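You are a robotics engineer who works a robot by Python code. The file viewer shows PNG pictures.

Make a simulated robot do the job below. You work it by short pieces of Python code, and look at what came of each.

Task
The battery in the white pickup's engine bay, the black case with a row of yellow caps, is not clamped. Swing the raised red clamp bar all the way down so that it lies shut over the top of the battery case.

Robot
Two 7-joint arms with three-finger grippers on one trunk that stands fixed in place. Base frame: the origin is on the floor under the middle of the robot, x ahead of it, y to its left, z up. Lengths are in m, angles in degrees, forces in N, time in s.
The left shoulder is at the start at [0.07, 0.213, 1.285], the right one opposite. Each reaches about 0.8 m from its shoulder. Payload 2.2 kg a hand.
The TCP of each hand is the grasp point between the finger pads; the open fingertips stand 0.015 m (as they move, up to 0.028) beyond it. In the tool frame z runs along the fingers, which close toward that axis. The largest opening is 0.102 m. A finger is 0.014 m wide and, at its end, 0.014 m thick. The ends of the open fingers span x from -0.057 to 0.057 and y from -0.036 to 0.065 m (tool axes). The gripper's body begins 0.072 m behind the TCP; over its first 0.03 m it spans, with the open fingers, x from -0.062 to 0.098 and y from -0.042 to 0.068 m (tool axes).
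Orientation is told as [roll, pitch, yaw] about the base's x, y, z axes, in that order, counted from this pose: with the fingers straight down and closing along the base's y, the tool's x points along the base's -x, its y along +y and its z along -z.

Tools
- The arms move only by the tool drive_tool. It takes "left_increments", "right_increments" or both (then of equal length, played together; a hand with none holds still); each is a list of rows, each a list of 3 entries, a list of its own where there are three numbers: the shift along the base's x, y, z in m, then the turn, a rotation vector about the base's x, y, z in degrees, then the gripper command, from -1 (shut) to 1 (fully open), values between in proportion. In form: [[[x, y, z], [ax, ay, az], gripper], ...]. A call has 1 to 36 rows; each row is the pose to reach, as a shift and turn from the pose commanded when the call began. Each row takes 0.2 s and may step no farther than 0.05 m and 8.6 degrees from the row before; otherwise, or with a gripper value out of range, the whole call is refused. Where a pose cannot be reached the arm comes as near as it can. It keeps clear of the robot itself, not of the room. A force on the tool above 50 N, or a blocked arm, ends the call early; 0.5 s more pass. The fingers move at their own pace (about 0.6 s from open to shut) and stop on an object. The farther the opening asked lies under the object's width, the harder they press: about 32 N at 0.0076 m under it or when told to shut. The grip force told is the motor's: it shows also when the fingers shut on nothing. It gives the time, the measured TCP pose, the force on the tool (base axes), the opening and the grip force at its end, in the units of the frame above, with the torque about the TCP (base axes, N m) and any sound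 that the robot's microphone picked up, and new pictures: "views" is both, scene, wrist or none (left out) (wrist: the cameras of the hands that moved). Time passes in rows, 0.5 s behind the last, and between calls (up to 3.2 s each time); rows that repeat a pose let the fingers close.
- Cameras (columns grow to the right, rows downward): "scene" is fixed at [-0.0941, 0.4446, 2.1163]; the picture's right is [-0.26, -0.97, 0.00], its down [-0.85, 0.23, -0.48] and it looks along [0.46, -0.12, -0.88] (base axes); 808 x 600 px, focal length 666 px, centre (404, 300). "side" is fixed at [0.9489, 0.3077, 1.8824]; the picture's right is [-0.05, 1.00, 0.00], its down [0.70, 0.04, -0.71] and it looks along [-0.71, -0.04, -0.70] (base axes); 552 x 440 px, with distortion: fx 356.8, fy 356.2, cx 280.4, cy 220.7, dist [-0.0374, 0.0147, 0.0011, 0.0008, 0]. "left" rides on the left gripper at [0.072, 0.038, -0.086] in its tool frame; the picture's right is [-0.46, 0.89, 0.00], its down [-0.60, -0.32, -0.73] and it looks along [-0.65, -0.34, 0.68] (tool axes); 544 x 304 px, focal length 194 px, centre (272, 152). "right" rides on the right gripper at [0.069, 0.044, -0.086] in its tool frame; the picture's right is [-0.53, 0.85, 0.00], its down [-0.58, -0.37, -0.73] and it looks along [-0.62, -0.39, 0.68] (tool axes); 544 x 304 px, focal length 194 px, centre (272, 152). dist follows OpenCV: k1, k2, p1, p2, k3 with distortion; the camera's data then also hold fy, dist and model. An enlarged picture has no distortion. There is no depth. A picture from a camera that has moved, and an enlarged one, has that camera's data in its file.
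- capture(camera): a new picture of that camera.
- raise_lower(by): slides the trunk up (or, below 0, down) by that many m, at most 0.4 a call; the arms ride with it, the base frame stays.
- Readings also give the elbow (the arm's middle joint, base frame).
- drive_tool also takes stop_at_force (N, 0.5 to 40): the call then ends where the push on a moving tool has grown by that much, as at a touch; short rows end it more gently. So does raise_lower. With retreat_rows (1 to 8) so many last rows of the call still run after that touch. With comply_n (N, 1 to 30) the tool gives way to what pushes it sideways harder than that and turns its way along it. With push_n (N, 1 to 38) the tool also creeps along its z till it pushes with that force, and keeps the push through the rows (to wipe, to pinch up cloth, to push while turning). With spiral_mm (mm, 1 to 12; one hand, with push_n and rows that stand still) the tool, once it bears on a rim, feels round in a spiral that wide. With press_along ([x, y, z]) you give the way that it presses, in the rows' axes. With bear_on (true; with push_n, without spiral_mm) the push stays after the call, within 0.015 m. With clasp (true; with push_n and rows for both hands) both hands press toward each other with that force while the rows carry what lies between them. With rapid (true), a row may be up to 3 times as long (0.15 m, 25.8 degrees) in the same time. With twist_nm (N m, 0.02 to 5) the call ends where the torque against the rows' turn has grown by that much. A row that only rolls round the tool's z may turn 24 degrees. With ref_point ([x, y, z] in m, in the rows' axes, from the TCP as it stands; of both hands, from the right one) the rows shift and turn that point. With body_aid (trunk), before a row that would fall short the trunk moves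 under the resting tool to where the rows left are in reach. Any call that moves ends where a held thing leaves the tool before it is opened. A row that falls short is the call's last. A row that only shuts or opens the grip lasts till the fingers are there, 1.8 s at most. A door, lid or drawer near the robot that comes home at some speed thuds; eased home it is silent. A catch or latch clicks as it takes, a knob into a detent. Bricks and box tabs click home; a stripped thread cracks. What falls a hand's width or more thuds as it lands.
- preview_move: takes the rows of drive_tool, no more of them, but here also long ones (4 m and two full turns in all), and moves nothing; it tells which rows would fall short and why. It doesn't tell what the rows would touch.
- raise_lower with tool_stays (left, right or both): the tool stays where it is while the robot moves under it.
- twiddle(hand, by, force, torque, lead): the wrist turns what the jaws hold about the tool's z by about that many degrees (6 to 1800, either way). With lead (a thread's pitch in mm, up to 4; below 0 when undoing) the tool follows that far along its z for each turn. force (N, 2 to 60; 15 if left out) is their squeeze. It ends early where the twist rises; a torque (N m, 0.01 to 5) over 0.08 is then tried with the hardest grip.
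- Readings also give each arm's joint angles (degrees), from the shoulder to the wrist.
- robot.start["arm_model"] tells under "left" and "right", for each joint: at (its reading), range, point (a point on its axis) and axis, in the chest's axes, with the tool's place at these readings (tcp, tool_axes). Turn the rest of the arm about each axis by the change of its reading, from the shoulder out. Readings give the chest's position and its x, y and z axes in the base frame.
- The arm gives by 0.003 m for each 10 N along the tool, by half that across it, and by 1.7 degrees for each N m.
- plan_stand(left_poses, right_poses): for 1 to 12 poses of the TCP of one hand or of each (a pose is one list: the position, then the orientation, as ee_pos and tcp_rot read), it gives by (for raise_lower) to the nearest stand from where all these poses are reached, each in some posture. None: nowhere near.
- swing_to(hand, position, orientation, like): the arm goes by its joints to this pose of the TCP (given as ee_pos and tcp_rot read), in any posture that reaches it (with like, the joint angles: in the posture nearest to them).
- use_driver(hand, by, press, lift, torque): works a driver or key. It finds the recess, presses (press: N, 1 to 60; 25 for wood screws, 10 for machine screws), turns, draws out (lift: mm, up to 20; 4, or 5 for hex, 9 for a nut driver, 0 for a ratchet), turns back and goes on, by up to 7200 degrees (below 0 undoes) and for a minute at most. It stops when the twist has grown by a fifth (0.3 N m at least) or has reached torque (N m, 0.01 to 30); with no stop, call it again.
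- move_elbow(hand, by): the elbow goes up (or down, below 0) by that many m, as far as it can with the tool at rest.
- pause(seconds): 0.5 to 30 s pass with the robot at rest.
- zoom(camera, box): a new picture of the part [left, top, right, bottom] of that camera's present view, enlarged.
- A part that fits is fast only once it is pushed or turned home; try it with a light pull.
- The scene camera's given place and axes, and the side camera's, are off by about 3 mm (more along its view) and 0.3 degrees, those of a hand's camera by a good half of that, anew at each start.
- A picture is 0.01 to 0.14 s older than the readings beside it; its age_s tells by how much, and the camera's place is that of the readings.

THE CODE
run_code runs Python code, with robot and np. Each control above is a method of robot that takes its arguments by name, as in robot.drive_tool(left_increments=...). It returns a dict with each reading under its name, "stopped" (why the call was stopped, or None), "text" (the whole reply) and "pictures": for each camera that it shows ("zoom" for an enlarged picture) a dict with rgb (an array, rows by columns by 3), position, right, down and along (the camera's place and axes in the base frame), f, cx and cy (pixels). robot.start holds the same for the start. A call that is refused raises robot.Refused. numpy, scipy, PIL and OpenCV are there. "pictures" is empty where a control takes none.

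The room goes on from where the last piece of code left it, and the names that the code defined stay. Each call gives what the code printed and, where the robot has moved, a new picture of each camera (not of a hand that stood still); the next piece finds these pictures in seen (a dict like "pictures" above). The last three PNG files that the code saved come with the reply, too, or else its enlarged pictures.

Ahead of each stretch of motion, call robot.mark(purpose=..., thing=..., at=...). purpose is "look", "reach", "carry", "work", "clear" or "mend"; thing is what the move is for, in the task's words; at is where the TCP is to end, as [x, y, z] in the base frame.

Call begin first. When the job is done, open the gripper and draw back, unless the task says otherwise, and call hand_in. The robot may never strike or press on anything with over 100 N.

Request:
begin()

```text
The code runs in /workdir/runs/start0.
clock: 0.0
left_ee_pos: [0.0772, 0.5711, 1.2819]
left_tcp_rot: [0.0, 0.1, -0.1]
left_wrist_force: [0.4, -0.1, -0.1]
left_moment: [-0.02, 0.02, 0.02]
left_opening: 0.1001
left_grasp_force: 0.2
left_joint angles: [139.7, 20.2, 64.9, 100.6, 44.5, 84.5, 50.9]
left_elbow: [0.2367, 0.3435, 1.5026]
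right_ee_pos: [0.4043, -0.212, 1.2821]
right_tcp_rot: [0.0, 0.0, -0.1]
right_wrist_force: [0.4, -0.3, 0.3]
right_moment: [-0.03, 0.0, 0.03]
right_opening: 0.0999
right_grasp_force: 0.1
right_joint angles: [115.5, 50.1, -81.2, 106.1, -64.9, 111.6, -117.7]
right_elbow: [0.2615, -0.4243, 1.3802]
trunk travel left (down, up): [-0.822, 0.118]
chest position: [-0.0002, -0.0004, 1.2853]
chest axes: [[1.0, 0.0, 0.0], [0.0, 1.0, 0.0], [0.0, 0.0, 1.0]]
at 0 s; pictures: scene, right, left, side
```

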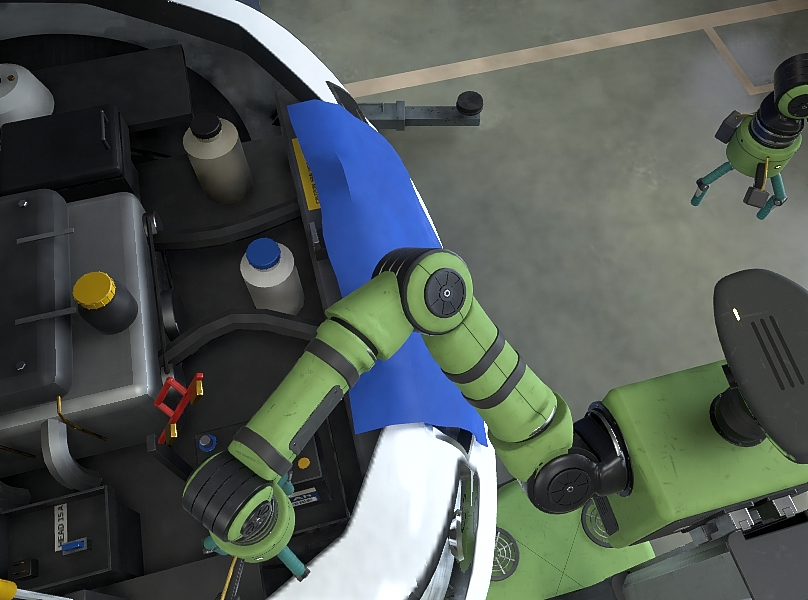

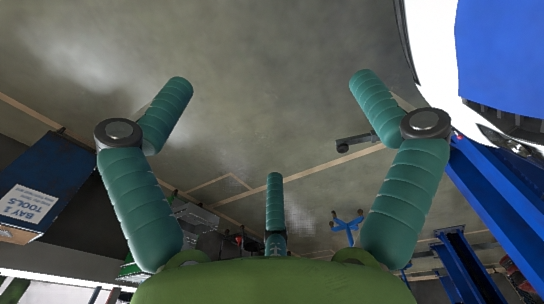

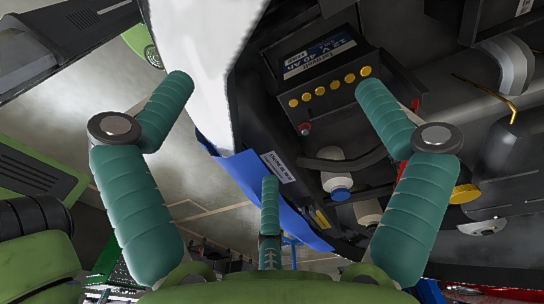

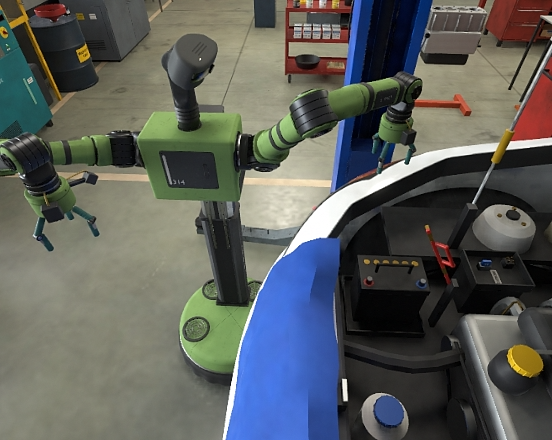

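```python
from PIL import Image
def sv(p,name):
    Image.fromarray(np.asarray(p['rgb']).astype('uint8')).save(name)
z1=robot.zoom(camera='side',box=[340,205,480,345]); z1=z1['pictures']['zoom']; sv(z1,'z1.png')
z2=robot.zoom(camera='scene',box=[130,350,270,490]); z2=z2['pictures']['zoom']; sv(z2,'z2.png')
z3=robot.zoom(camera='left',box=[260,0,460,200]); z3=z3['pictures']['zoom']; sv(z3,'z3.png')
for z in (z1,z2,z3): print({k:(v if k!='rgb' else np.shape(v)) for k,v in z.items()})
print(robot.start.keys()); print(robot.start['arm_model'])
for k,z in robot.start['pictures'].items(): print(k,{k:(v if k!='rgb' else np.shape(v)) for k,v in z.items()})
```

```text
{'position': array([0.9489, 0.3077, 1.8824]), 'right': array([-0.0538,  0.9986,  0.    ]), 'down': array([ 0.7038,  0.0379, -0.7094]), 'along': array([-0.7084, -0.0382, -0.7048]), 'f': 1113.9, 'cx': -132.3, 'cy': 50.0, 'age_s': 0.064, 'rgb': (443, 552, 3)}
{'position': array([-0.0941,  0.4446,  2.1163]), 'right': array([-0.2585, -0.966 ,  0.    ]), 'down': array([-0.8475,  0.2268, -0.4799]), 'along': array([ 0.4636, -0.1241, -0.8773]), 'f': 2855.4, 'cx': 1278.3, 'cy': -214.3, 'age_s': 0.102, 'rgb': (600, 808, 3)}
{'position': array([0.0054, 0.6083, 1.3682]), 'right': array([ 4.662e-01,  8.846e-01, -1.000e-04]), 'down': array([ 0.6039, -0.3182,  0.7308]), 'along': array([ 0.6464, -0.3409, -0.6826]), 'f': 294.8, 'cx': 138.2, 'cy': 231.0, 'age_s': 0.033, 'rgb': (304, 544, 3)}
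dict_keys(['stopped', 'text', 'clock', 'left_ee_pos', 'left_tcp_rot', 'left_wrist_force', 'left_moment', 'left_opening', 'left_grasp_force', 'left_joint angles', 'left_elbow', 'right_ee_pos', 'right_tcp_rot', 'right_wrist_force', 'right_moment', 'right_opening', 'right_grasp_force', 'right_joint angles', 'right_elbow', 'trunk travel left (down, up)', 'chest position', 'chest axes', 'pictures', 'arm_model'])
{'left': {'at': [139.69, 20.19, 64.88, 100.57, 44.48, 84.51, 50.86], 'range': [[-66.0, 170.0], [-23.0, 147.0], [-147.0, 147.0], [2.0, 144.0], [-164.0, 164.0], [-115.0, 115.0], [-172.0, 172.0]], 'point': [[0.07, 0.1462, 0.0], [0.07, 0.2133, 0.0], [0.1249, 0.2445, 0.0648], [0.238, 0.3418, 0.2169], [0.1964, 0.4248, 0.2288], [0.0775, 0.571, 0.2107], [0.0774, 0.571, 0.1557]], 'axis': [[0.0, -1.0, 0.0], [-0.7626, 0.0, 0.6469], [-0.6071, -0.3452, -0.7157], [-0.5957, -0.3984, 0.6974], [0.6283, -0.772, 0.0956], [-0.7756, -0.6312, 0.0], [0.0001, -0.0001, 1.0]], 'slides': [False, False, False, False, False, False, False], 'tcp': [0.0774, 0.571, -0.0028], 'tool_axes': [[-1.0, -0.0001, 0.0001], [-0.0001, 1.0, 0.0001], [-0.0001, 0.0001, -1.0]]}, 'right': {'at': [115.51, 50.07, -81.19, 106.13, -64.88, 111.65, -117.73], 'range': [[-66.0, 170.0], [-23.0, 147.0], [-147.0, 147.0], [2.0, 144.0], [-164.0, 164.0], [-115.0, 115.0], [-172.0, 172.0]], 'point': [[0.07, -0.1462, 0.0], [0.07, -0.2133, 0.0], [0.1224, -0.2827, 0.025], [0.2625, -0.4263, 0.0967], [0.3219, -0.3692, 0.141], [0.4039, -0.2135, 0.2109], [0.4039, -0.2135, 0.1559]], 'axis': [[0.0, -1.0, 0.0], [0.4306, 0.0, -0.9025], [0.5793, -0.7668, 0.2764], [-0.5315, -0.0983, 0.8413], [0.4327, 0.8224, 0.3694], [-0.8849, 0.4657, -0.0002], [0.0004, 0.0004, -1.0]], 'slides': [False, False, False, False, False, False, False], 'tcp': [0.404,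 -0.2134, -0.0026], 'tool_axes': [[-1.0, 0.0005, -0.0004], [0.0005, 1.0, 0.0004], [0.0004, 0.0004, -1.0]]}}
scene {'position': array([-0.0941,  0.4446,  2.1163]), 'right': array([-0.2585, -0.966 ,  0.    ]), 'down': array([-0.8475,  0.2268, -0.4799]), 'along': array([ 0.4636, -0.1241, -0.8773]), 'f': 666.3, 'cx': 404.0, 'cy': 300.0, 'age_s': 0.102, 'rgb': (600, 808, 3)}
right {'position': array([ 0.3358, -0.1704,  1.3681]), 'right': array([0.5342, 0.8454, 0.0009]), 'down': array([ 0.5771, -0.3655,  0.7303]), 'along': array([ 0.6177, -0.3895, -0.6831]), 'f': 193.9, 'cx': 272.0, 'cy': 152.0, 'age_s': 0.041, 'rgb': (304, 544, 3)}
left {'position': array([0.0054, 0.6083, 1.3682]), 'right': array([ 4.662e-01,  8.846e-01, -1.000e-04]), 'down': array([ 0.6039, -0.3182,  0.7308]), 'along': array([ 0.6464, -0.3409, -0.6826]), 'f': 193.9, 'cx': 272.0, 'cy': 152.0, 'age_s': 0.033, 'rgb': (304, 544, 3)}
side {'position': array([0.9489, 0.3077, 1.8824]), 'right': array([-0.0538,  0.9986,  0.    ]), 'down': array([ 0.7038,  0.0379, -0.7094]), 'along': array([-0.7084, -0.0382, -0.7048]), 'f': 356.8, 'cx': 280.4, 'cy': 220.7, 'fy': 356.2, 'dist': array([-0.0374,  0.0147,  0.0011,  0.0008,  0.    ]), 'model': 'radial', 'age_s': 0.064, 'rgb': (440, 552, 3)}
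at 0 s; pictures: z1.png, z2.png, z3.png
```

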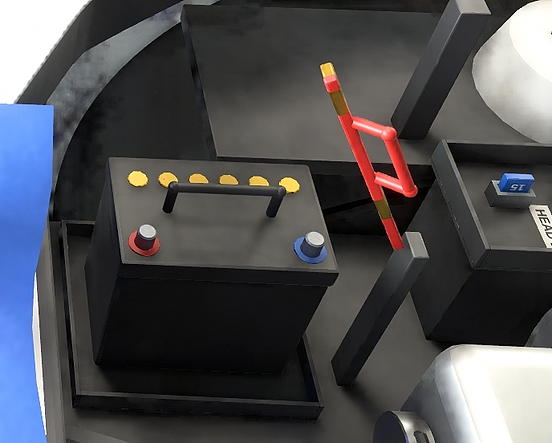

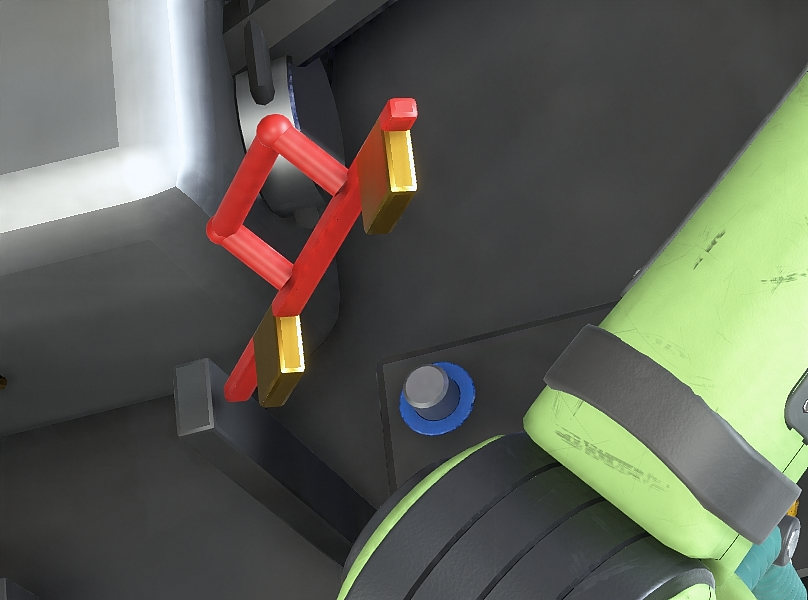

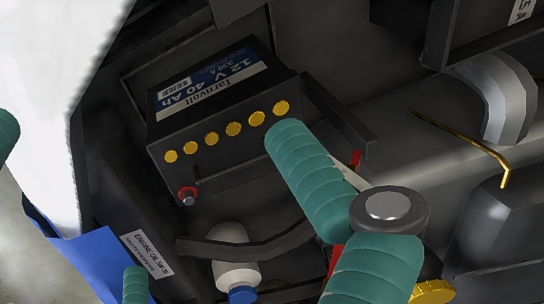

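```python
def zz(cam,box,name,scale=2):
    z=robot.zoom(camera=cam,box=box)['pictures']['zoom']
    im=Image.fromarray(np.asarray(z['rgb']).astype('uint8'))
    im=im.resize((im.width*scale,im.height*scale),Image.LANCZOS); im.save(name)
    z=dict(z); z['f']*=scale; z['cx']=z['cx']*scale; z['cy']=z['cy']*scale
    print(name,z['f'],z['cx'],z['cy'],im.size)
    return z
a=zz('side',[400,215,490,305],'a.png')
b=zz('scene',[135,360,235,460],'b.png',scale=1)
c=zz('side',[345,240,455,345],'c.png')
```

```text
a.png 3468.6 -1061.4 57.2 (1104, 886)
b.png 3997.5 1718.0 -360.0 (808, 600)
c.png 2972.8 -452.2 -161.4 (1104, 886)
at 0 s; pictures: a.png, b.png, c.png
```

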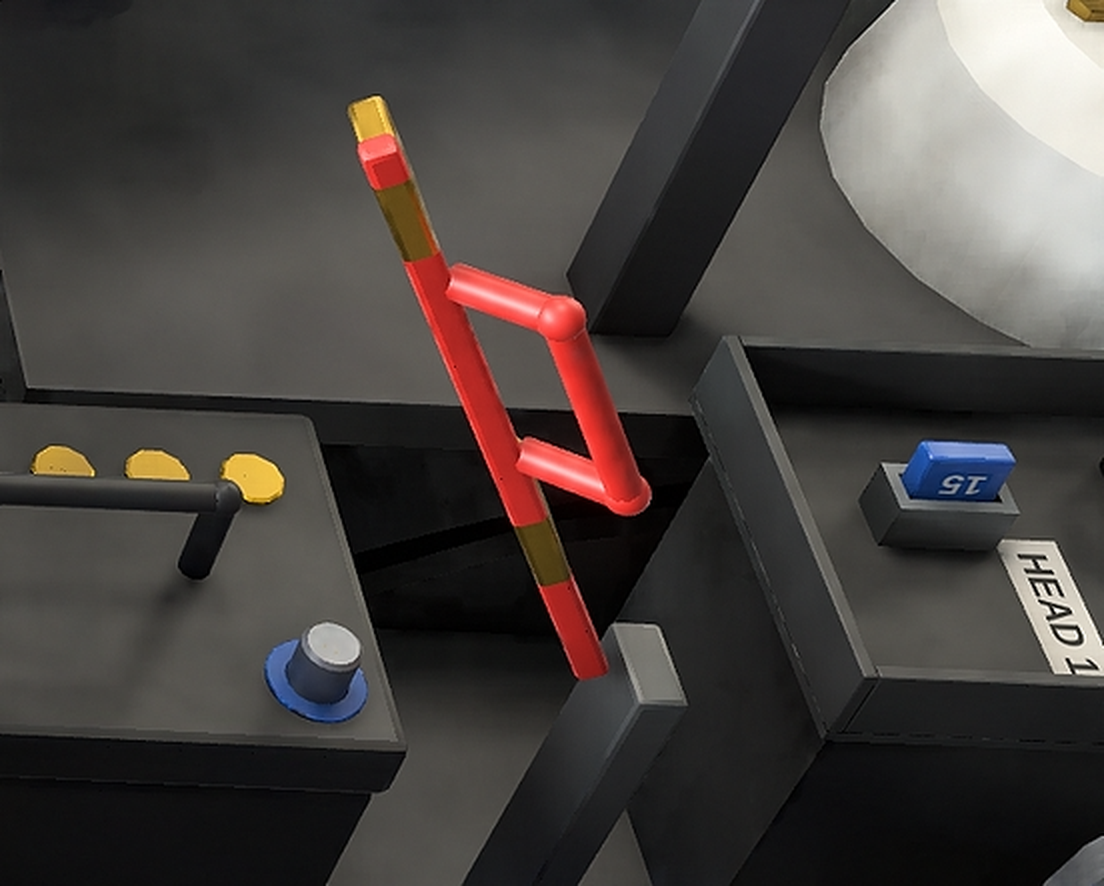

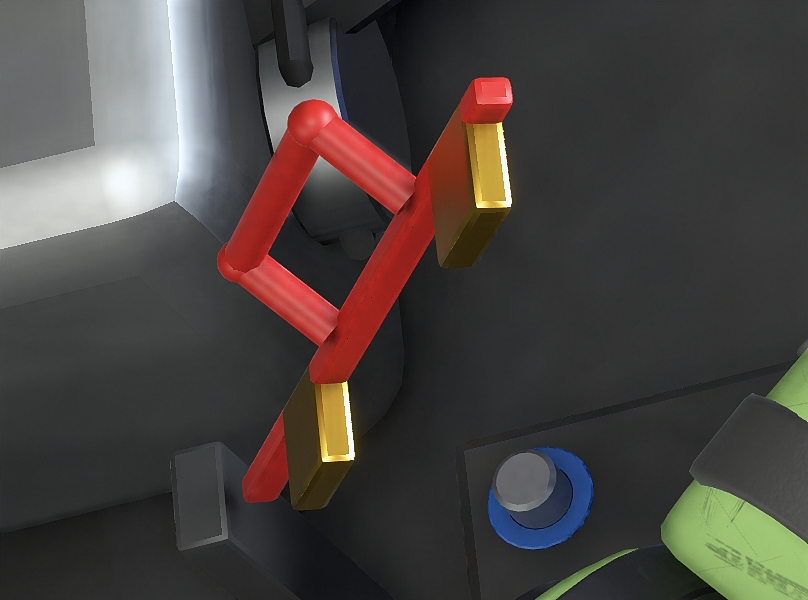

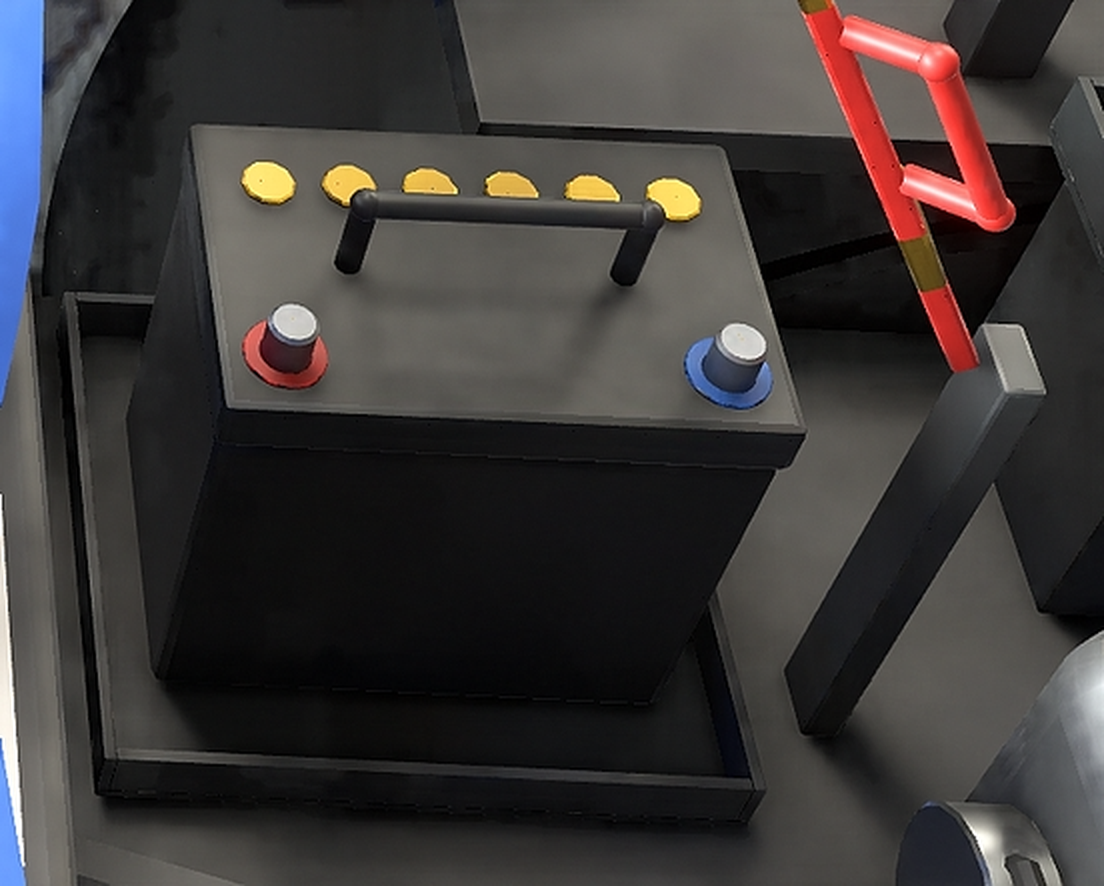

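```python
def ray(p,u,v):
    d=p['along']+p['right']*(u-p['cx'])/p['f']+p['down']*(v-p['cy'])/p['f']
    return np.array(p['position']),d/np.linalg.norm(d)
def tri(*obs):
    A=np.zeros((3,3));B=np.zeros(3);rs=[]
    for p,u,v in obs:
        o,d=ray(p,u,v);M=np.eye(3)-np.outer(d,d);A+=M;B+=M@o;rs.append((o,M))
    X=np.linalg.solve(A,B)
    return X,[round(np.linalg.norm(M@(X-o)),4) for o,M in rs]
def onz(p,u,v,z):
    o,d=ray(p,u,v);return o+d*(z-o[2])/d[2]
def proj(p,X):
    r=np.array(X)-p['position'];zc=r@p['along']
    return np.array([p['cx']+p['f']*(r@p['right'])/zc,p['cy']+p['f']*(r@p['down'])/zc])
np.set_printoptions(precision=4,suppress=True)
pts=dict(htop=((562,318),(312,123)),hbot=((628,493),(239,260)),tip=((379,147),(492,91)),barbot=((592,672),(262,492)),post=((649,665),(199,495)),term=((330,645),(524,481)),corner=((406,745),(463,445)),pad=((367,102),(492,205)),hb1=((452,281),(412,196)),hb2=((522,455),(333,329)))
P={}
for k,(pa,pb) in pts.items():
    P[k],e=tri((a,*pa),(b,*pb));print(k,P[k],e)
zt=P['corner'][2]
for n,uv in dict(c1=(192,126),c2=(722,146),c3=(805,432),c4=(224,407),hl=(349,265),hr=(625,277),red=(286,353),blue=(728,372),cap1=(269,182),cap6=(674,199)).items(): print(n,onz(c,*uv,zt))
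```

```text
htop [0.3458 0.6852 1.2101] [np.float64(0.0051), np.float64(0.0051)]
hbot [0.3461 0.7248 1.1412] [np.float64(0.0051), np.float64(0.0051)]
tip [0.3244 0.6336 1.2481] [np.float64(0.0047), np.float64(0.0047)]
barbot [0.3253 0.7562 1.0321] [np.float64(0.006), np.float64(0.006)]
post [0.3265 0.7708 1.0382] [np.float64(0.0055), np.float64(0.0055)]
term [0.3126 0.6867 1.0228] [np.float64(0.005), np.float64(0.005)]
corner [0.3348 0.7076 1.0048] [np.float64(0.0064), np.float64(0.0064)]
pad [0.2999 0.6388 1.2397] [np.float64(0.0048), np.float64(0.0048)]
hb1 [0.3251 0.666  1.1999] [np.float64(0.0049), np.float64(0.0049)]
hb2 [0.3255 0.7059 1.1306] [np.float64(0.0049), np.float64(0.0049)]
c1 [0.209  0.5141 1.0048]
c2 [0.2081 0.7139 1.0048]
c3 [0.3364 0.7138 1.0048]
c4 [0.3369 0.5126 1.0048]
hl [0.2721 0.5649 1.0048]
hr [0.2722 0.6647 1.0048]
red [0.3126 0.5371 1.0048]
blue [0.3124 0.6927 1.0048]
cap1 [0.2348 0.5402 1.0048]
cap6 [0.2348 0.6902 1.0048]
at 0 s; pictures: none, as the robot has not moved
```

```python
d=zz('scene',[675,130,808,230],'d.png',scale=1)
e=zz('side',[220,140,552,440],'e.png')
f=zz('scene',[120,80,520,600],'f.png',scale=2)
```

```text
d.png 3997.5 -1616.0 1020.0 (808, 600)
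e.png 1032.0 263.8 238.4 (1104, 886)
f.png 1537.6 932.4 507.6 (1616, 1200)
at 0 s; pictures: d.png, e.png, f.png
```

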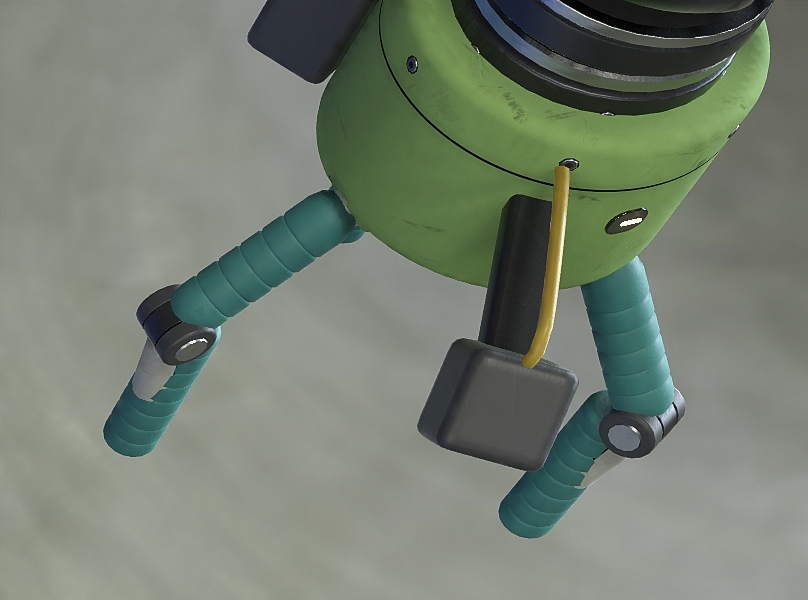

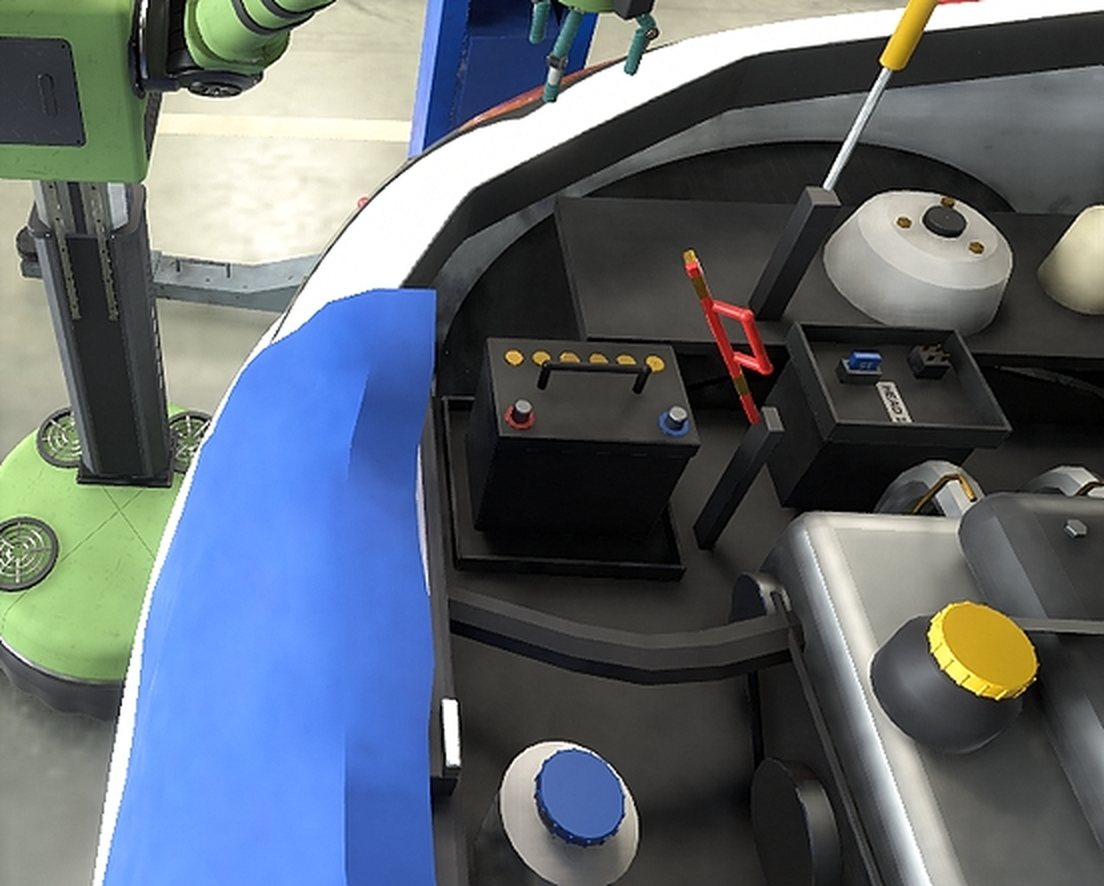

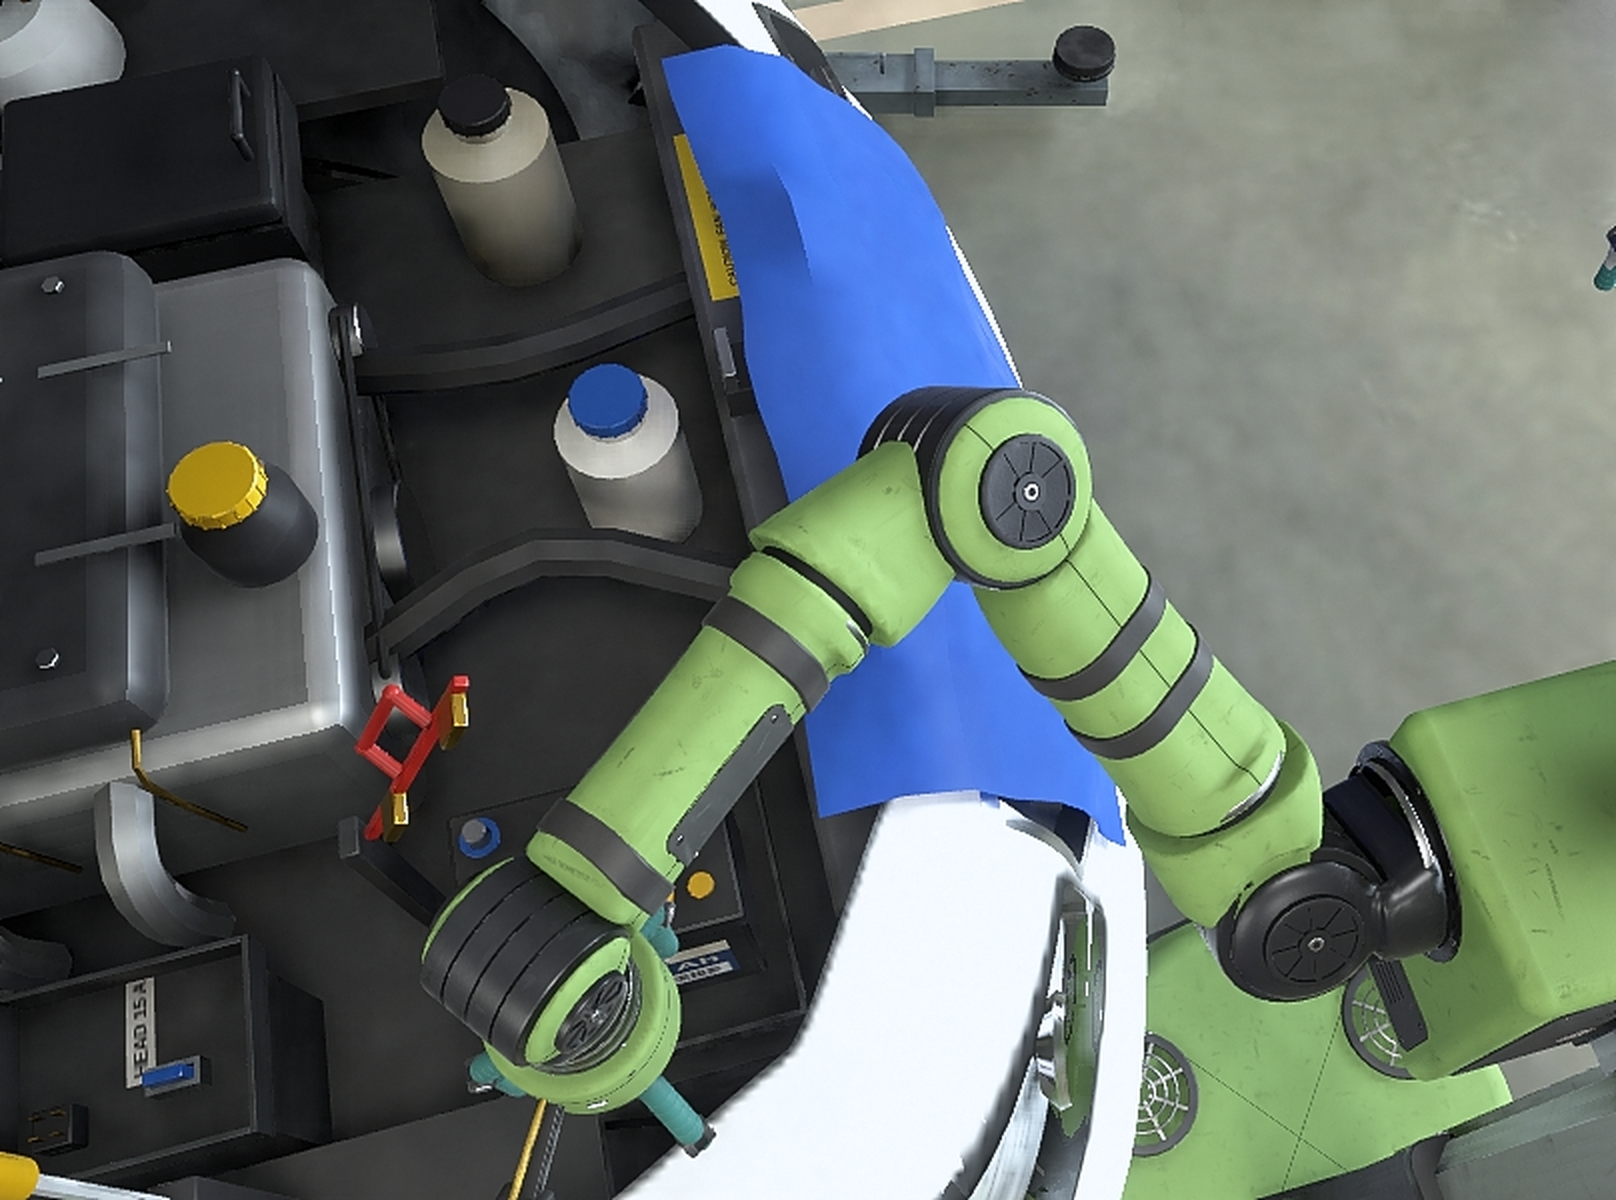

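```python
print('cover corner',tri((e,435,290),(f,819,817)))
print('latch',tri((e,452,732),(f,724,352)))
print('oilcap',tri((e,983,645),(f,215,483)))
g=zz('left',[275,40,435,160],'g.png')
h=zz('side',[360,110,440,185],'h.png')
```

```text
cover corner (array([0.231 , 0.4404, 1.1037]), [np.float64(0.0034), np.float64(0.0034)])
latch (array([0.6491, 0.4294, 1.064 ]), [np.float64(0.0053), np.float64(0.0053)])
oilcap (array([0.5891, 0.8177, 1.1267]), [np.float64(0.0054), np.float64(0.0054)])
g.png 982.6 123.4 567.4 (1088, 608)
h.png 4144.6 -847.0 1302.4 (1104, 886)
at 0 s; pictures: g.png, h.png
```

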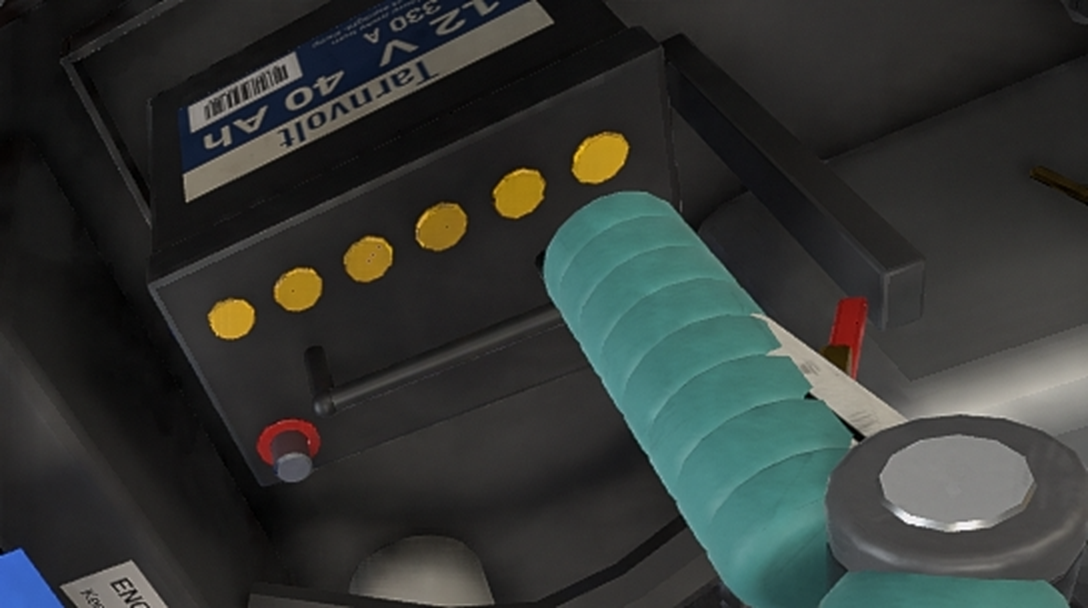

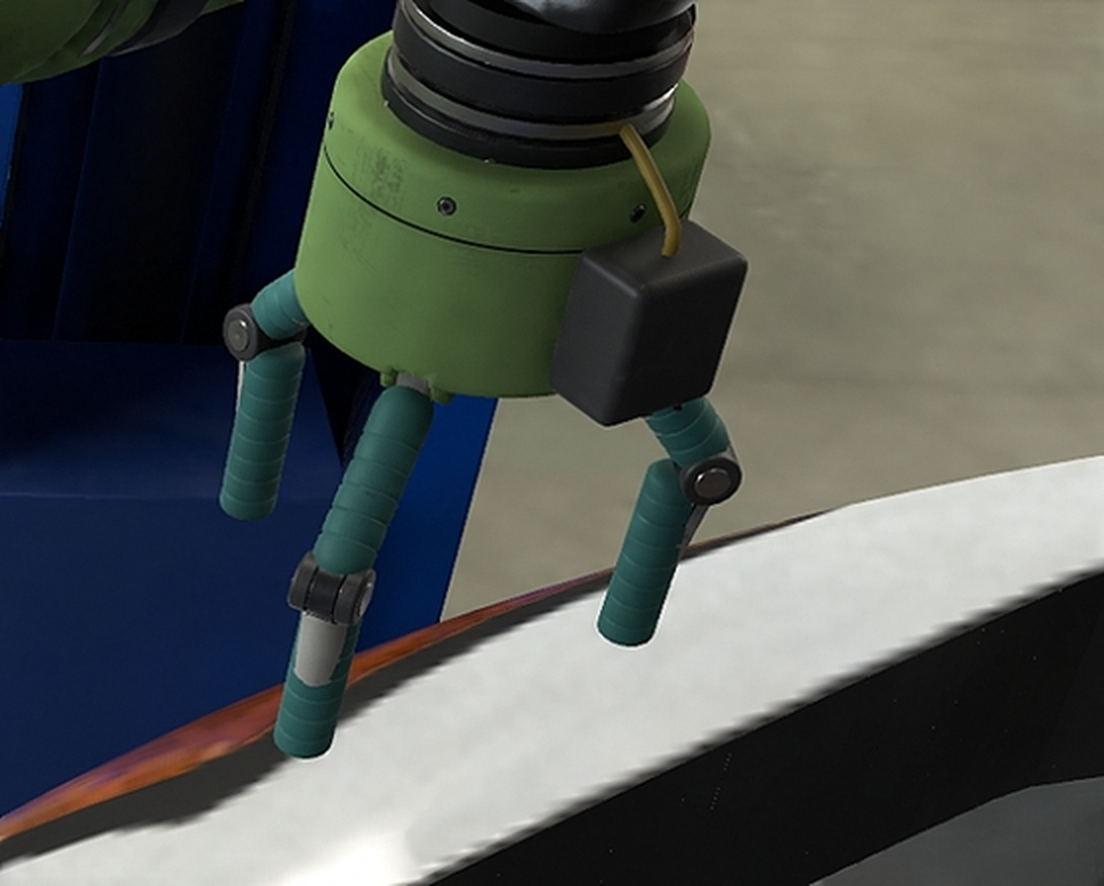

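```python
from scipy.spatial.transform import Rotation as Rot
from scipy.optimize import least_squares
R0=np.array([[-1,0,0],[0,1,0],[0,0,-1.]])
def toolR(rpy): return Rot.from_euler('xyz',rpy,degrees=True).as_matrix()@R0
S=robot.start
def tips(pos,rpy,r=0.057,z=0.012):
    R=toolR(rpy);return [np.array(pos)+R@np.array([r*np.cos(t),r*np.sin(t),z]) for t in np.radians([90,210,330])]
TL=tips(S['left_ee_pos'],S['left_tcp_rot']);TR=tips(S['right_ee_pos'],S['right_tcp_rot'])
for t in TL: print(t,proj(h,t),proj(g,t))
for t in TR: print(t,proj(d,t))
print('cap1',tri((c,269,182),(g,232,319)));print('cap6',tri((c,674,199),(g,601,158)));print('redtop',tri((c,294,324),(g,294,466)))
print('c1',tri((c,192,126),(g,150,285)));print('c2',tri((c,722,146),(g,662,45)))
print('barbot',tri((a,592,672),(g,853,300)),tri((b,262,492),(g,853,300)))
print('post',tri((a,649,665),(g,903,297)))
```

```text
[0.0773 0.6281 1.2699] [619.3067 635.7012] [592.8848 247.9023]
[0.1265 0.5425 1.2698] [302.052  744.4589] [113.2663 697.1206]
[0.0278 0.5427 1.27  ] [248.5839 512.3943] [-326.9572  213.6847]
[ 0.4044 -0.155   1.2701] [102.0117 438.7116]
[ 0.4536 -0.2406  1.2701] [307.498  230.7346]
[ 0.3549 -0.2404  1.2701] [490.4315 518.982 ]
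cap1 (array([0.2343, 0.5402, 1.0042]), [np.float64(0.0002), np.float64(0.0002)])
cap6 (array([0.2345, 0.6902, 1.0044]), [np.float64(0.0002), np.float64(0.0002)])
redtop (array([0.311 , 0.5374, 1.0199]), [np.float64(0.0001), np.float64(0.0001)])
c1 (array([0.2054, 0.5152, 1.0004]), [np.float64(0.0002), np.float64(0.0002)])
c2 (array([0.2047, 0.7157, 1.0007]), [np.float64(0.0), np.float64(0.0)])
barbot (array([0.3236, 0.7634, 1.0298]), [np.float64(0.0005), np.float64(0.0005)]) (array([0.3218, 0.7558, 1.0324]), [np.float64(0.0058), np.float64(0.0058)])
post (array([0.3249, 0.7774, 1.0363]), [np.float64(0.0006), np.float64(0.0006)])
at 0 s; pictures: none, as the robot has not moved
```

```python
def adj(p,x):
    q=dict(p);R=Rot.from_rotvec(x[3:]).as_matrix()
    q['position']=np.array(p['position'])+x[:3]
    for k in('right','down','along'):q[k]=R@np.array(p[k])
    return q
obs={k:[('side',a,pa),('scene',b,pb)] for k,(pa,pb) in pts.items()}
obs['barbot'].append(('left',g,(853,300)));obs['post'].append(('left',g,(903,297)))
obs['cap1']=[('side',c,(269,182)),('left',g,(232,319)),('scene',f,(701,885))]
obs['cap6']=[('side',c,(674,199)),('left',g,(601,158))]
obs['redtop']=[('side',c,(294,324)),('left',g,(294,466))]
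obs['oil']=[('side',e,(983,645)),('scene',f,(215,483))]
known=[(TL[0],'side',h,(625,632)),(TL[1],'side',h,(303,742)),(TL[2],'side',h,(247,506)),(TR[0],'scene',d,(129,434)),(TR[2],'scene',d,(525,515))]
def cams(x): return dict(side=x[:6],scene=x[6:12],left=x[12:18])
def res(x):
    C=cams(x);r=[]
    for k,ol in obs.items():
        oo=[(adj(p,C[n]),*uv) for n,p,uv in ol];X,_=tri(*oo)
        for p,u,v in oo: r+=list((proj(p,X)-[u,v])/p['f']*np.linalg.norm(X-p['position'])/0.0007)
    for X,n,p,uv in known:
        p=adj(p,C[n]);r+=list((proj(p,X)-uv)/p['f']*np.linalg.norm(X-p['position'])/0.0015)
    for n,s in(('side',1),('scene',1),('left',.6)):
        r+=list(C[n][:3]/(0.003*s))+list(C[n][3:]/np.radians(.3*s))
    return np.array(r)
sol=least_squares(res,np.zeros(18),x_scale=0.003);C=cams(sol.x);print(C,sol.cost)
for k,ol in obs.items():
    P[k],er=tri(*[(adj(p,C[n]),*uv) for n,p,uv in ol]);print(k,P[k],np.array(er))
for k1,k2 in(('htop','hbot'),('tip','barbot'),('hb1','hb2')):
    v=P[k1]-P[k2];print(np.linalg.norm(v),np.degrees(np.arctan2(v[2],-v[1])))
```

```text
{'side': array([-0.0009,  0.0004, -0.0005, -0.0017, -0.0007, -0.0004]), 'scene': array([-0.0003,  0.002 ,  0.0027,  0.0057,  0.0001,  0.0025]), 'left': array([ 0.0006, -0.0005, -0.    , -0.0003, -0.0007, -0.0008])} 7.064844455620135
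htop [0.3455 0.6899 1.209 ] [0.0002 0.0002]
hbot [0.3456 0.7299 1.1397] [0. 0.]
tip [0.3242 0.638  1.2471] [0.0001 0.0001]
barbot [0.3247 0.7619 1.0297] [0.0004 0.0006 0.0002]
post [0.3259 0.7763 1.0362] [0.0001 0.0001 0.0002]
term [0.3122 0.6918 1.0208] [0.0004 0.0004]
corner [0.3344 0.7129 1.0027] [0.0008 0.0008]
pad [0.2996 0.6431 1.2386] [0.0001 0.0001]
hb1 [0.3248 0.6706 1.1987] [0.0001 0.0001]
hb2 [0.3251 0.7108 1.1291] [0.0002 0.0002]
cap1 [0.2352 0.5395 1.0042] [0.0002 0.0003 0.0005]
cap6 [0.2355 0.6891 1.0041] [0.0001 0.0001]
redtop [0.3118 0.5364 1.02  ] [0.0001 0.0001]
oil [0.589  0.8236 1.1251] [0.0002 0.0002]
0.07996018994818357 59.97245758450526
0.2502268834743979 60.31862472206122
0.08040084393556066 59.986956695758714
at 0 s; pictures: none, as the robot has not moved
```

```python
H=np.array([0.3455,0.7619,1.0297]);NH=0.0273
def bn(beta):
    t=np.radians(beta);return np.array([0,-np.cos(t),np.sin(t)]),np.array([0,np.sin(t),np.cos(t)])
def tcp_for(beta,alpha,s=0.157,pt=(0,-0.0072,0.016)):
    bb,nn=bn(beta);return H+s*bb+NH*nn-toolR([alpha,0,0])@np.array(pt)
cur=dict(p=np.array([0.0774,0.571,1.2822]),a=0.0)
def rows_from(path):
    return [[[float(v) for v in (np.array(p)-cur['p'])],[float(al-cur['a']),0.,0.],float(gr)] for p,al,gr in path]
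G=lambda w:-1+2*w/0.102
g0=tcp_for(60,7);pre=g0+np.array([0,0.002,0.072]);print(g0,pre)
p0=cur['p'];p1=np.array([0.22,0.70,1.285]);N=12;path=[]
for i in range(1,N+1):
    u=i/N;u=u*u*(3-2*u)
    path.append(((1-u)**2*p0+2*u*(1-u)*p1+u*u*pre,12*u,1+(G(0.032)-1)*min(1,i/7)))
reach=list(path)
path.append((g0,7,G(0.032)))
for be in range(50,-1,-10):
    al=7+(60-be)/60*38;path.append((tcp_for(be,al),al,G(0.013)));print(be,al,path[-1][0])
r=robot.preview_move(left_increments=rows_from(path));print(r['text']);print(r.keys())
print(np.linalg.norm(np.diff([p0]+[p for p,_,_ in reach],axis=0),axis=1))
print('rod dia',40/a['f']*np.linalg.norm(P['htop']-a['position'])*((P['htop']-a['position'])@a['along'])/np.linalg.norm(P['htop']-a['position']))
```

```text
[0.3455 0.7122 1.1961] [0.3455 0.7142 1.2681]
50 13.333333333333332 [0.3455 0.6852 1.1847]
40 19.666666666666664 [0.3455 0.6606 1.169 ]
30 26.0 [0.3455 0.639  1.1494]
20 32.33333333333333 [0.3455 0.6212 1.1264]
10 38.66666666666667 [0.3455 0.6077 1.1008]
0 45.0 [0.3455 0.5987 1.0734]
every row is in reach
dict_keys(['stopped', 'text', 'every row is in reach', 'pictures'])
[0.0075 0.0205 0.0299 0.0359 0.0387 0.0388 0.0367 0.0329 0.0278 0.0216
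 0.014  0.005 ]
rod dia 0.01023438849287617
at 0 s; pictures: scene, side
```

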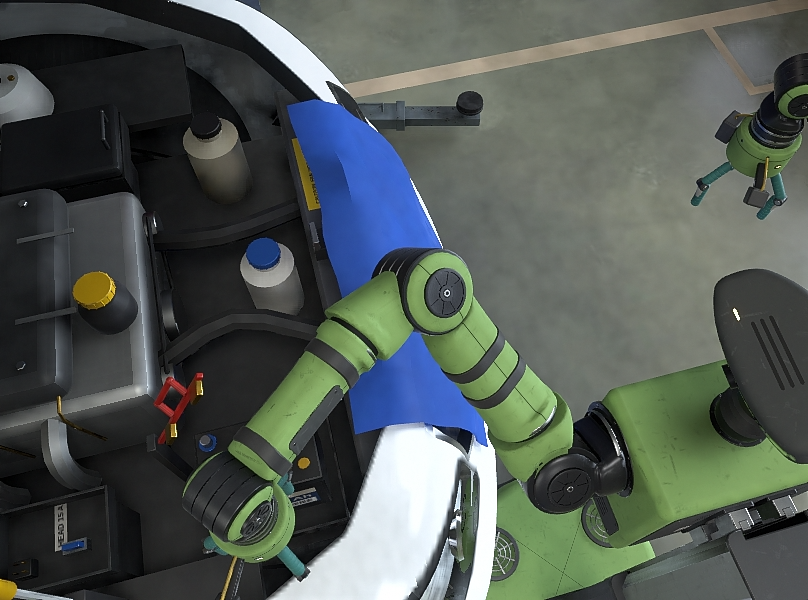

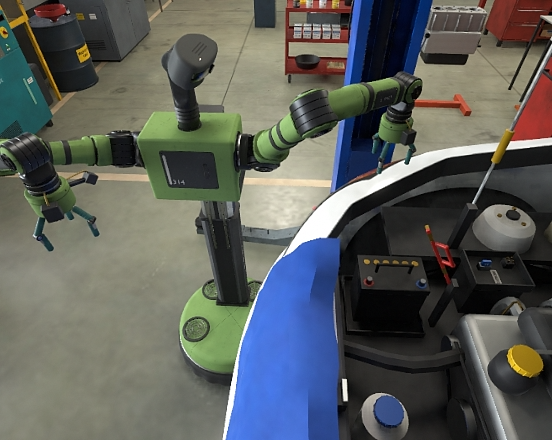

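```python
prop,_=tri((adj(e,C['side']),893,63),(adj(f,C['scene']),35,1177));print('hood prop',prop,_)
assert prop[1]>0.85
robot.mark(purpose='reach',thing='red clamp bar handle',at=[float(v) for v in g0])
r=robot.drive_tool(left_increments=rows_from(reach));print(r['text'])
cur['p']=reach[-1][0];cur['a']=reach[-1][1]
a2=adj(zz('side',[400,185,500,285],'a2.png'),C['side'])
g2=zz('left',[150,0,400,200],'g2.png')
for k in('htop','hbot','tip'):print(k,proj(a2,P[k]),proj(g2,P[k]))
for t in tips(r['left_ee_pos'],r['left_tcp_rot'],r=r['left_opening']/2+0.007,z=0.028):print(t,proj(a2,t),proj(g2,t))
```

```text
hood prop [0.0921 0.8646 1.2976] [np.float64(0.0043), np.float64(0.0043)]
clock: 2.9
left_ee_pos: [0.3465, 0.7147, 1.2684]
left_tcp_rot: [11.9, 0.1, 0.4]
left_wrist_force: [0.6, -0.7, 0.1]
left_moment: [0.01, 0.02, 0.01]
left_opening: 0.0295
left_grasp_force: 0.1
left_joint angles: [120.9, 36.1, 82.5, 37.2, 63.0, 91.0, 102.4]
left_elbow: [0.2663, 0.4124, 1.4043]
right_ee_pos: [0.4044, -0.2121, 1.2821]
right_tcp_rot: [0.0, 0.0, -0.1]
right_wrist_force: [-0.7, -0.5, -1.4]
right_moment: [0.02, -0.02, -0.01]
right_opening: 0.0999
right_grasp_force: 0.0
right_joint angles: [115.5, 50.0, -81.2, 106.1, -64.9, 111.6, -117.7]
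right_elbow: [0.2615, -0.4243, 1.3802]
left joints allow a turn about the tool's z of: [290.0, -70.0]
trunk travel left (down, up): [-0.822, 0.118]
chest position: [-0.0003, -0.0006, 1.2853]
chest axes: [[1.0, 0.0, 0.0], [0.0, 1.0, 0.0], [0.0, 0.0, 1.0]]
a2.png 3118.8 -943.2 317.2 (1104, 886)
g2.png 589.6 534.8 462.0 (1088, 608)
htop [515.8094 551.5895] [420.7837 339.1026]
hbot [575.9776 708.9164] [506.2902 188.0195]
tip [351.5774 397.8239] [184.4865 465.3381]
[0.3463 0.7418 1.2455] [751.9958 474.0522] [623.6121 306.5104]
[0.3653 0.71   1.2387] [646.7726 537.9627] [533.5942 413.1906]
[0.3276 0.7097 1.2388] [604.7076 436.7075] [453.5403 300.9951]
at 3 s; pictures: scene, left, side, a2.png, g2.png
```

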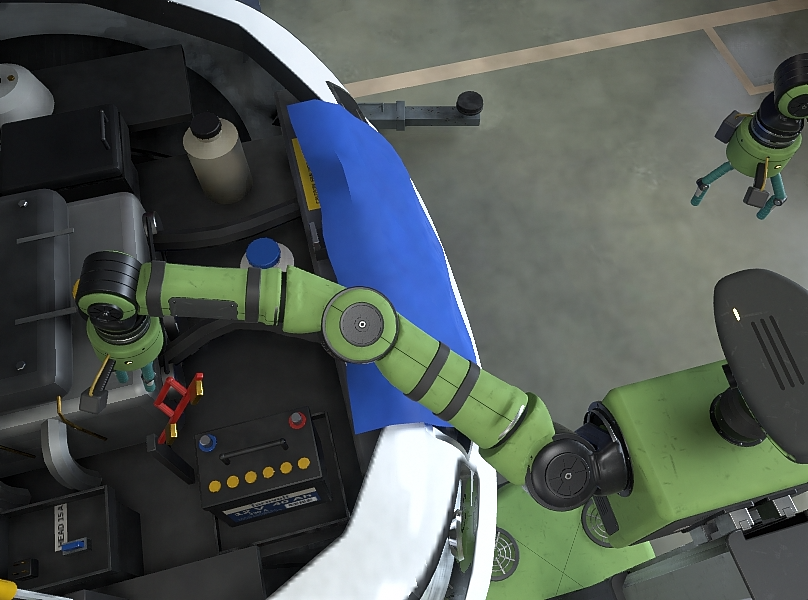

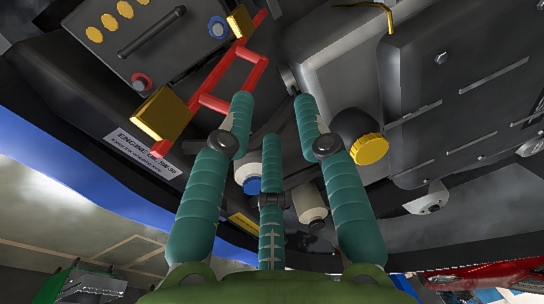

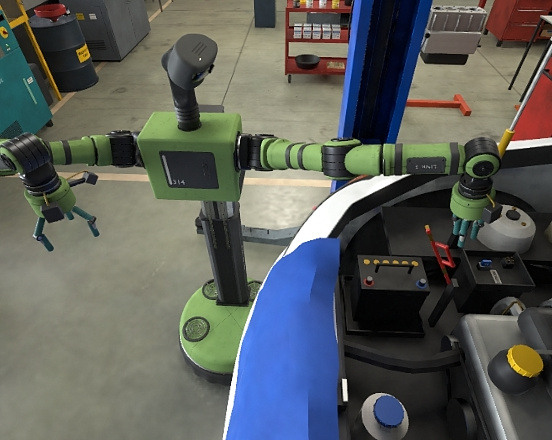

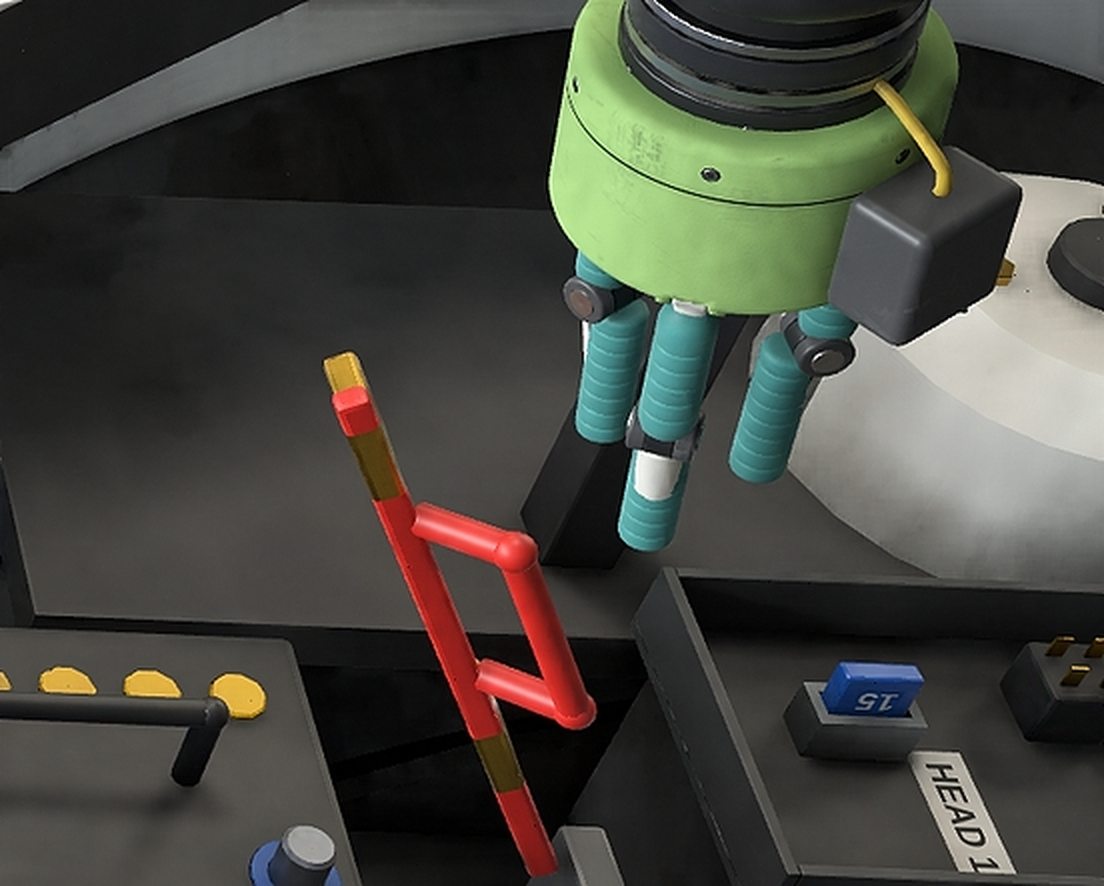

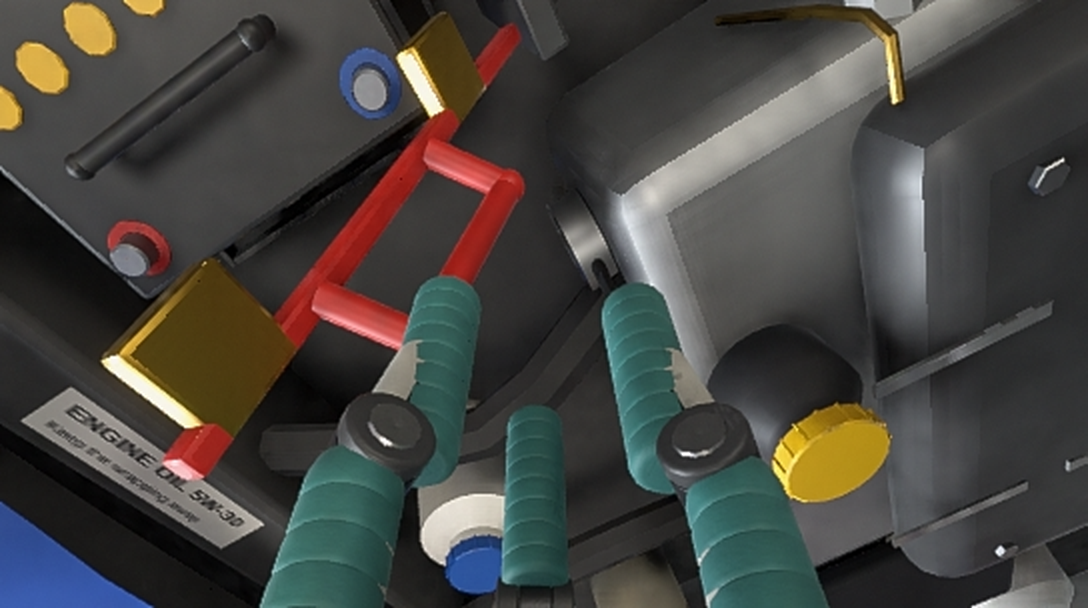

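```python
def show(r):
    for k in('clock','left_ee_pos','left_tcp_rot','left_wrist_force','left_moment','left_opening','left_grasp_force','left_joint angles','left_elbow','stopped'):print(k,r.get(k))
    for l in r['text'].splitlines():
        if not l.startswith(('left_','right_','clock','chest','trunk')):print('>>',l)
def go(path,**kw):
    r=robot.drive_tool(left_increments=rows_from(path),**kw);show(r)
    if r['stopped'] is None: cur['p']=np.array(path[-1][0]);cur['a']=path[-1][1]
    else: cur['p']=np.array(r['left_ee_pos']);cur['a']=r['left_tcp_rot'][0]
    return r
H[0]=0.3452
g0=tcp_for(60,7);path=[]
for i in range(1,6):
    u=i/5;u=u*u*(3-2*u);path.append((cur['p']+(g0-cur['p'])*u,12-5*u,G(0.032)))
path.append((g0,7,G(0.009)))
r=go(path)
a2=adj(zz('side',[400,195,500,295],'a2.png'),C['side'])
g2=zz('left',[150,0,400,200],'g2.png')
```

```text
clock 5.6
left_ee_pos [0.3444, 0.7127, 1.1958]
left_tcp_rot [6.8, 0.1, 0.1]
left_wrist_force [-0.1, -0.5, 0.6]
left_moment [-0.01, -0.03, -0.01]
left_opening 0.0107
left_grasp_force 12.1
left_joint angles [113.5, 37.0, 89.3, 42.7, 66.1, 87.8, 99.4]
left_elbow [0.2759, 0.418, 1.3727]
stopped None
>> left joints allow a turn about the tool's z of: [290.0, -70.0]
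a2.png 3118.8 -943.2 228.6 (1104, 886)
g2.png 589.6 534.8 462.0 (1088, 608)
at 6 s; pictures: scene, left, side, a2.png, g2.png
```

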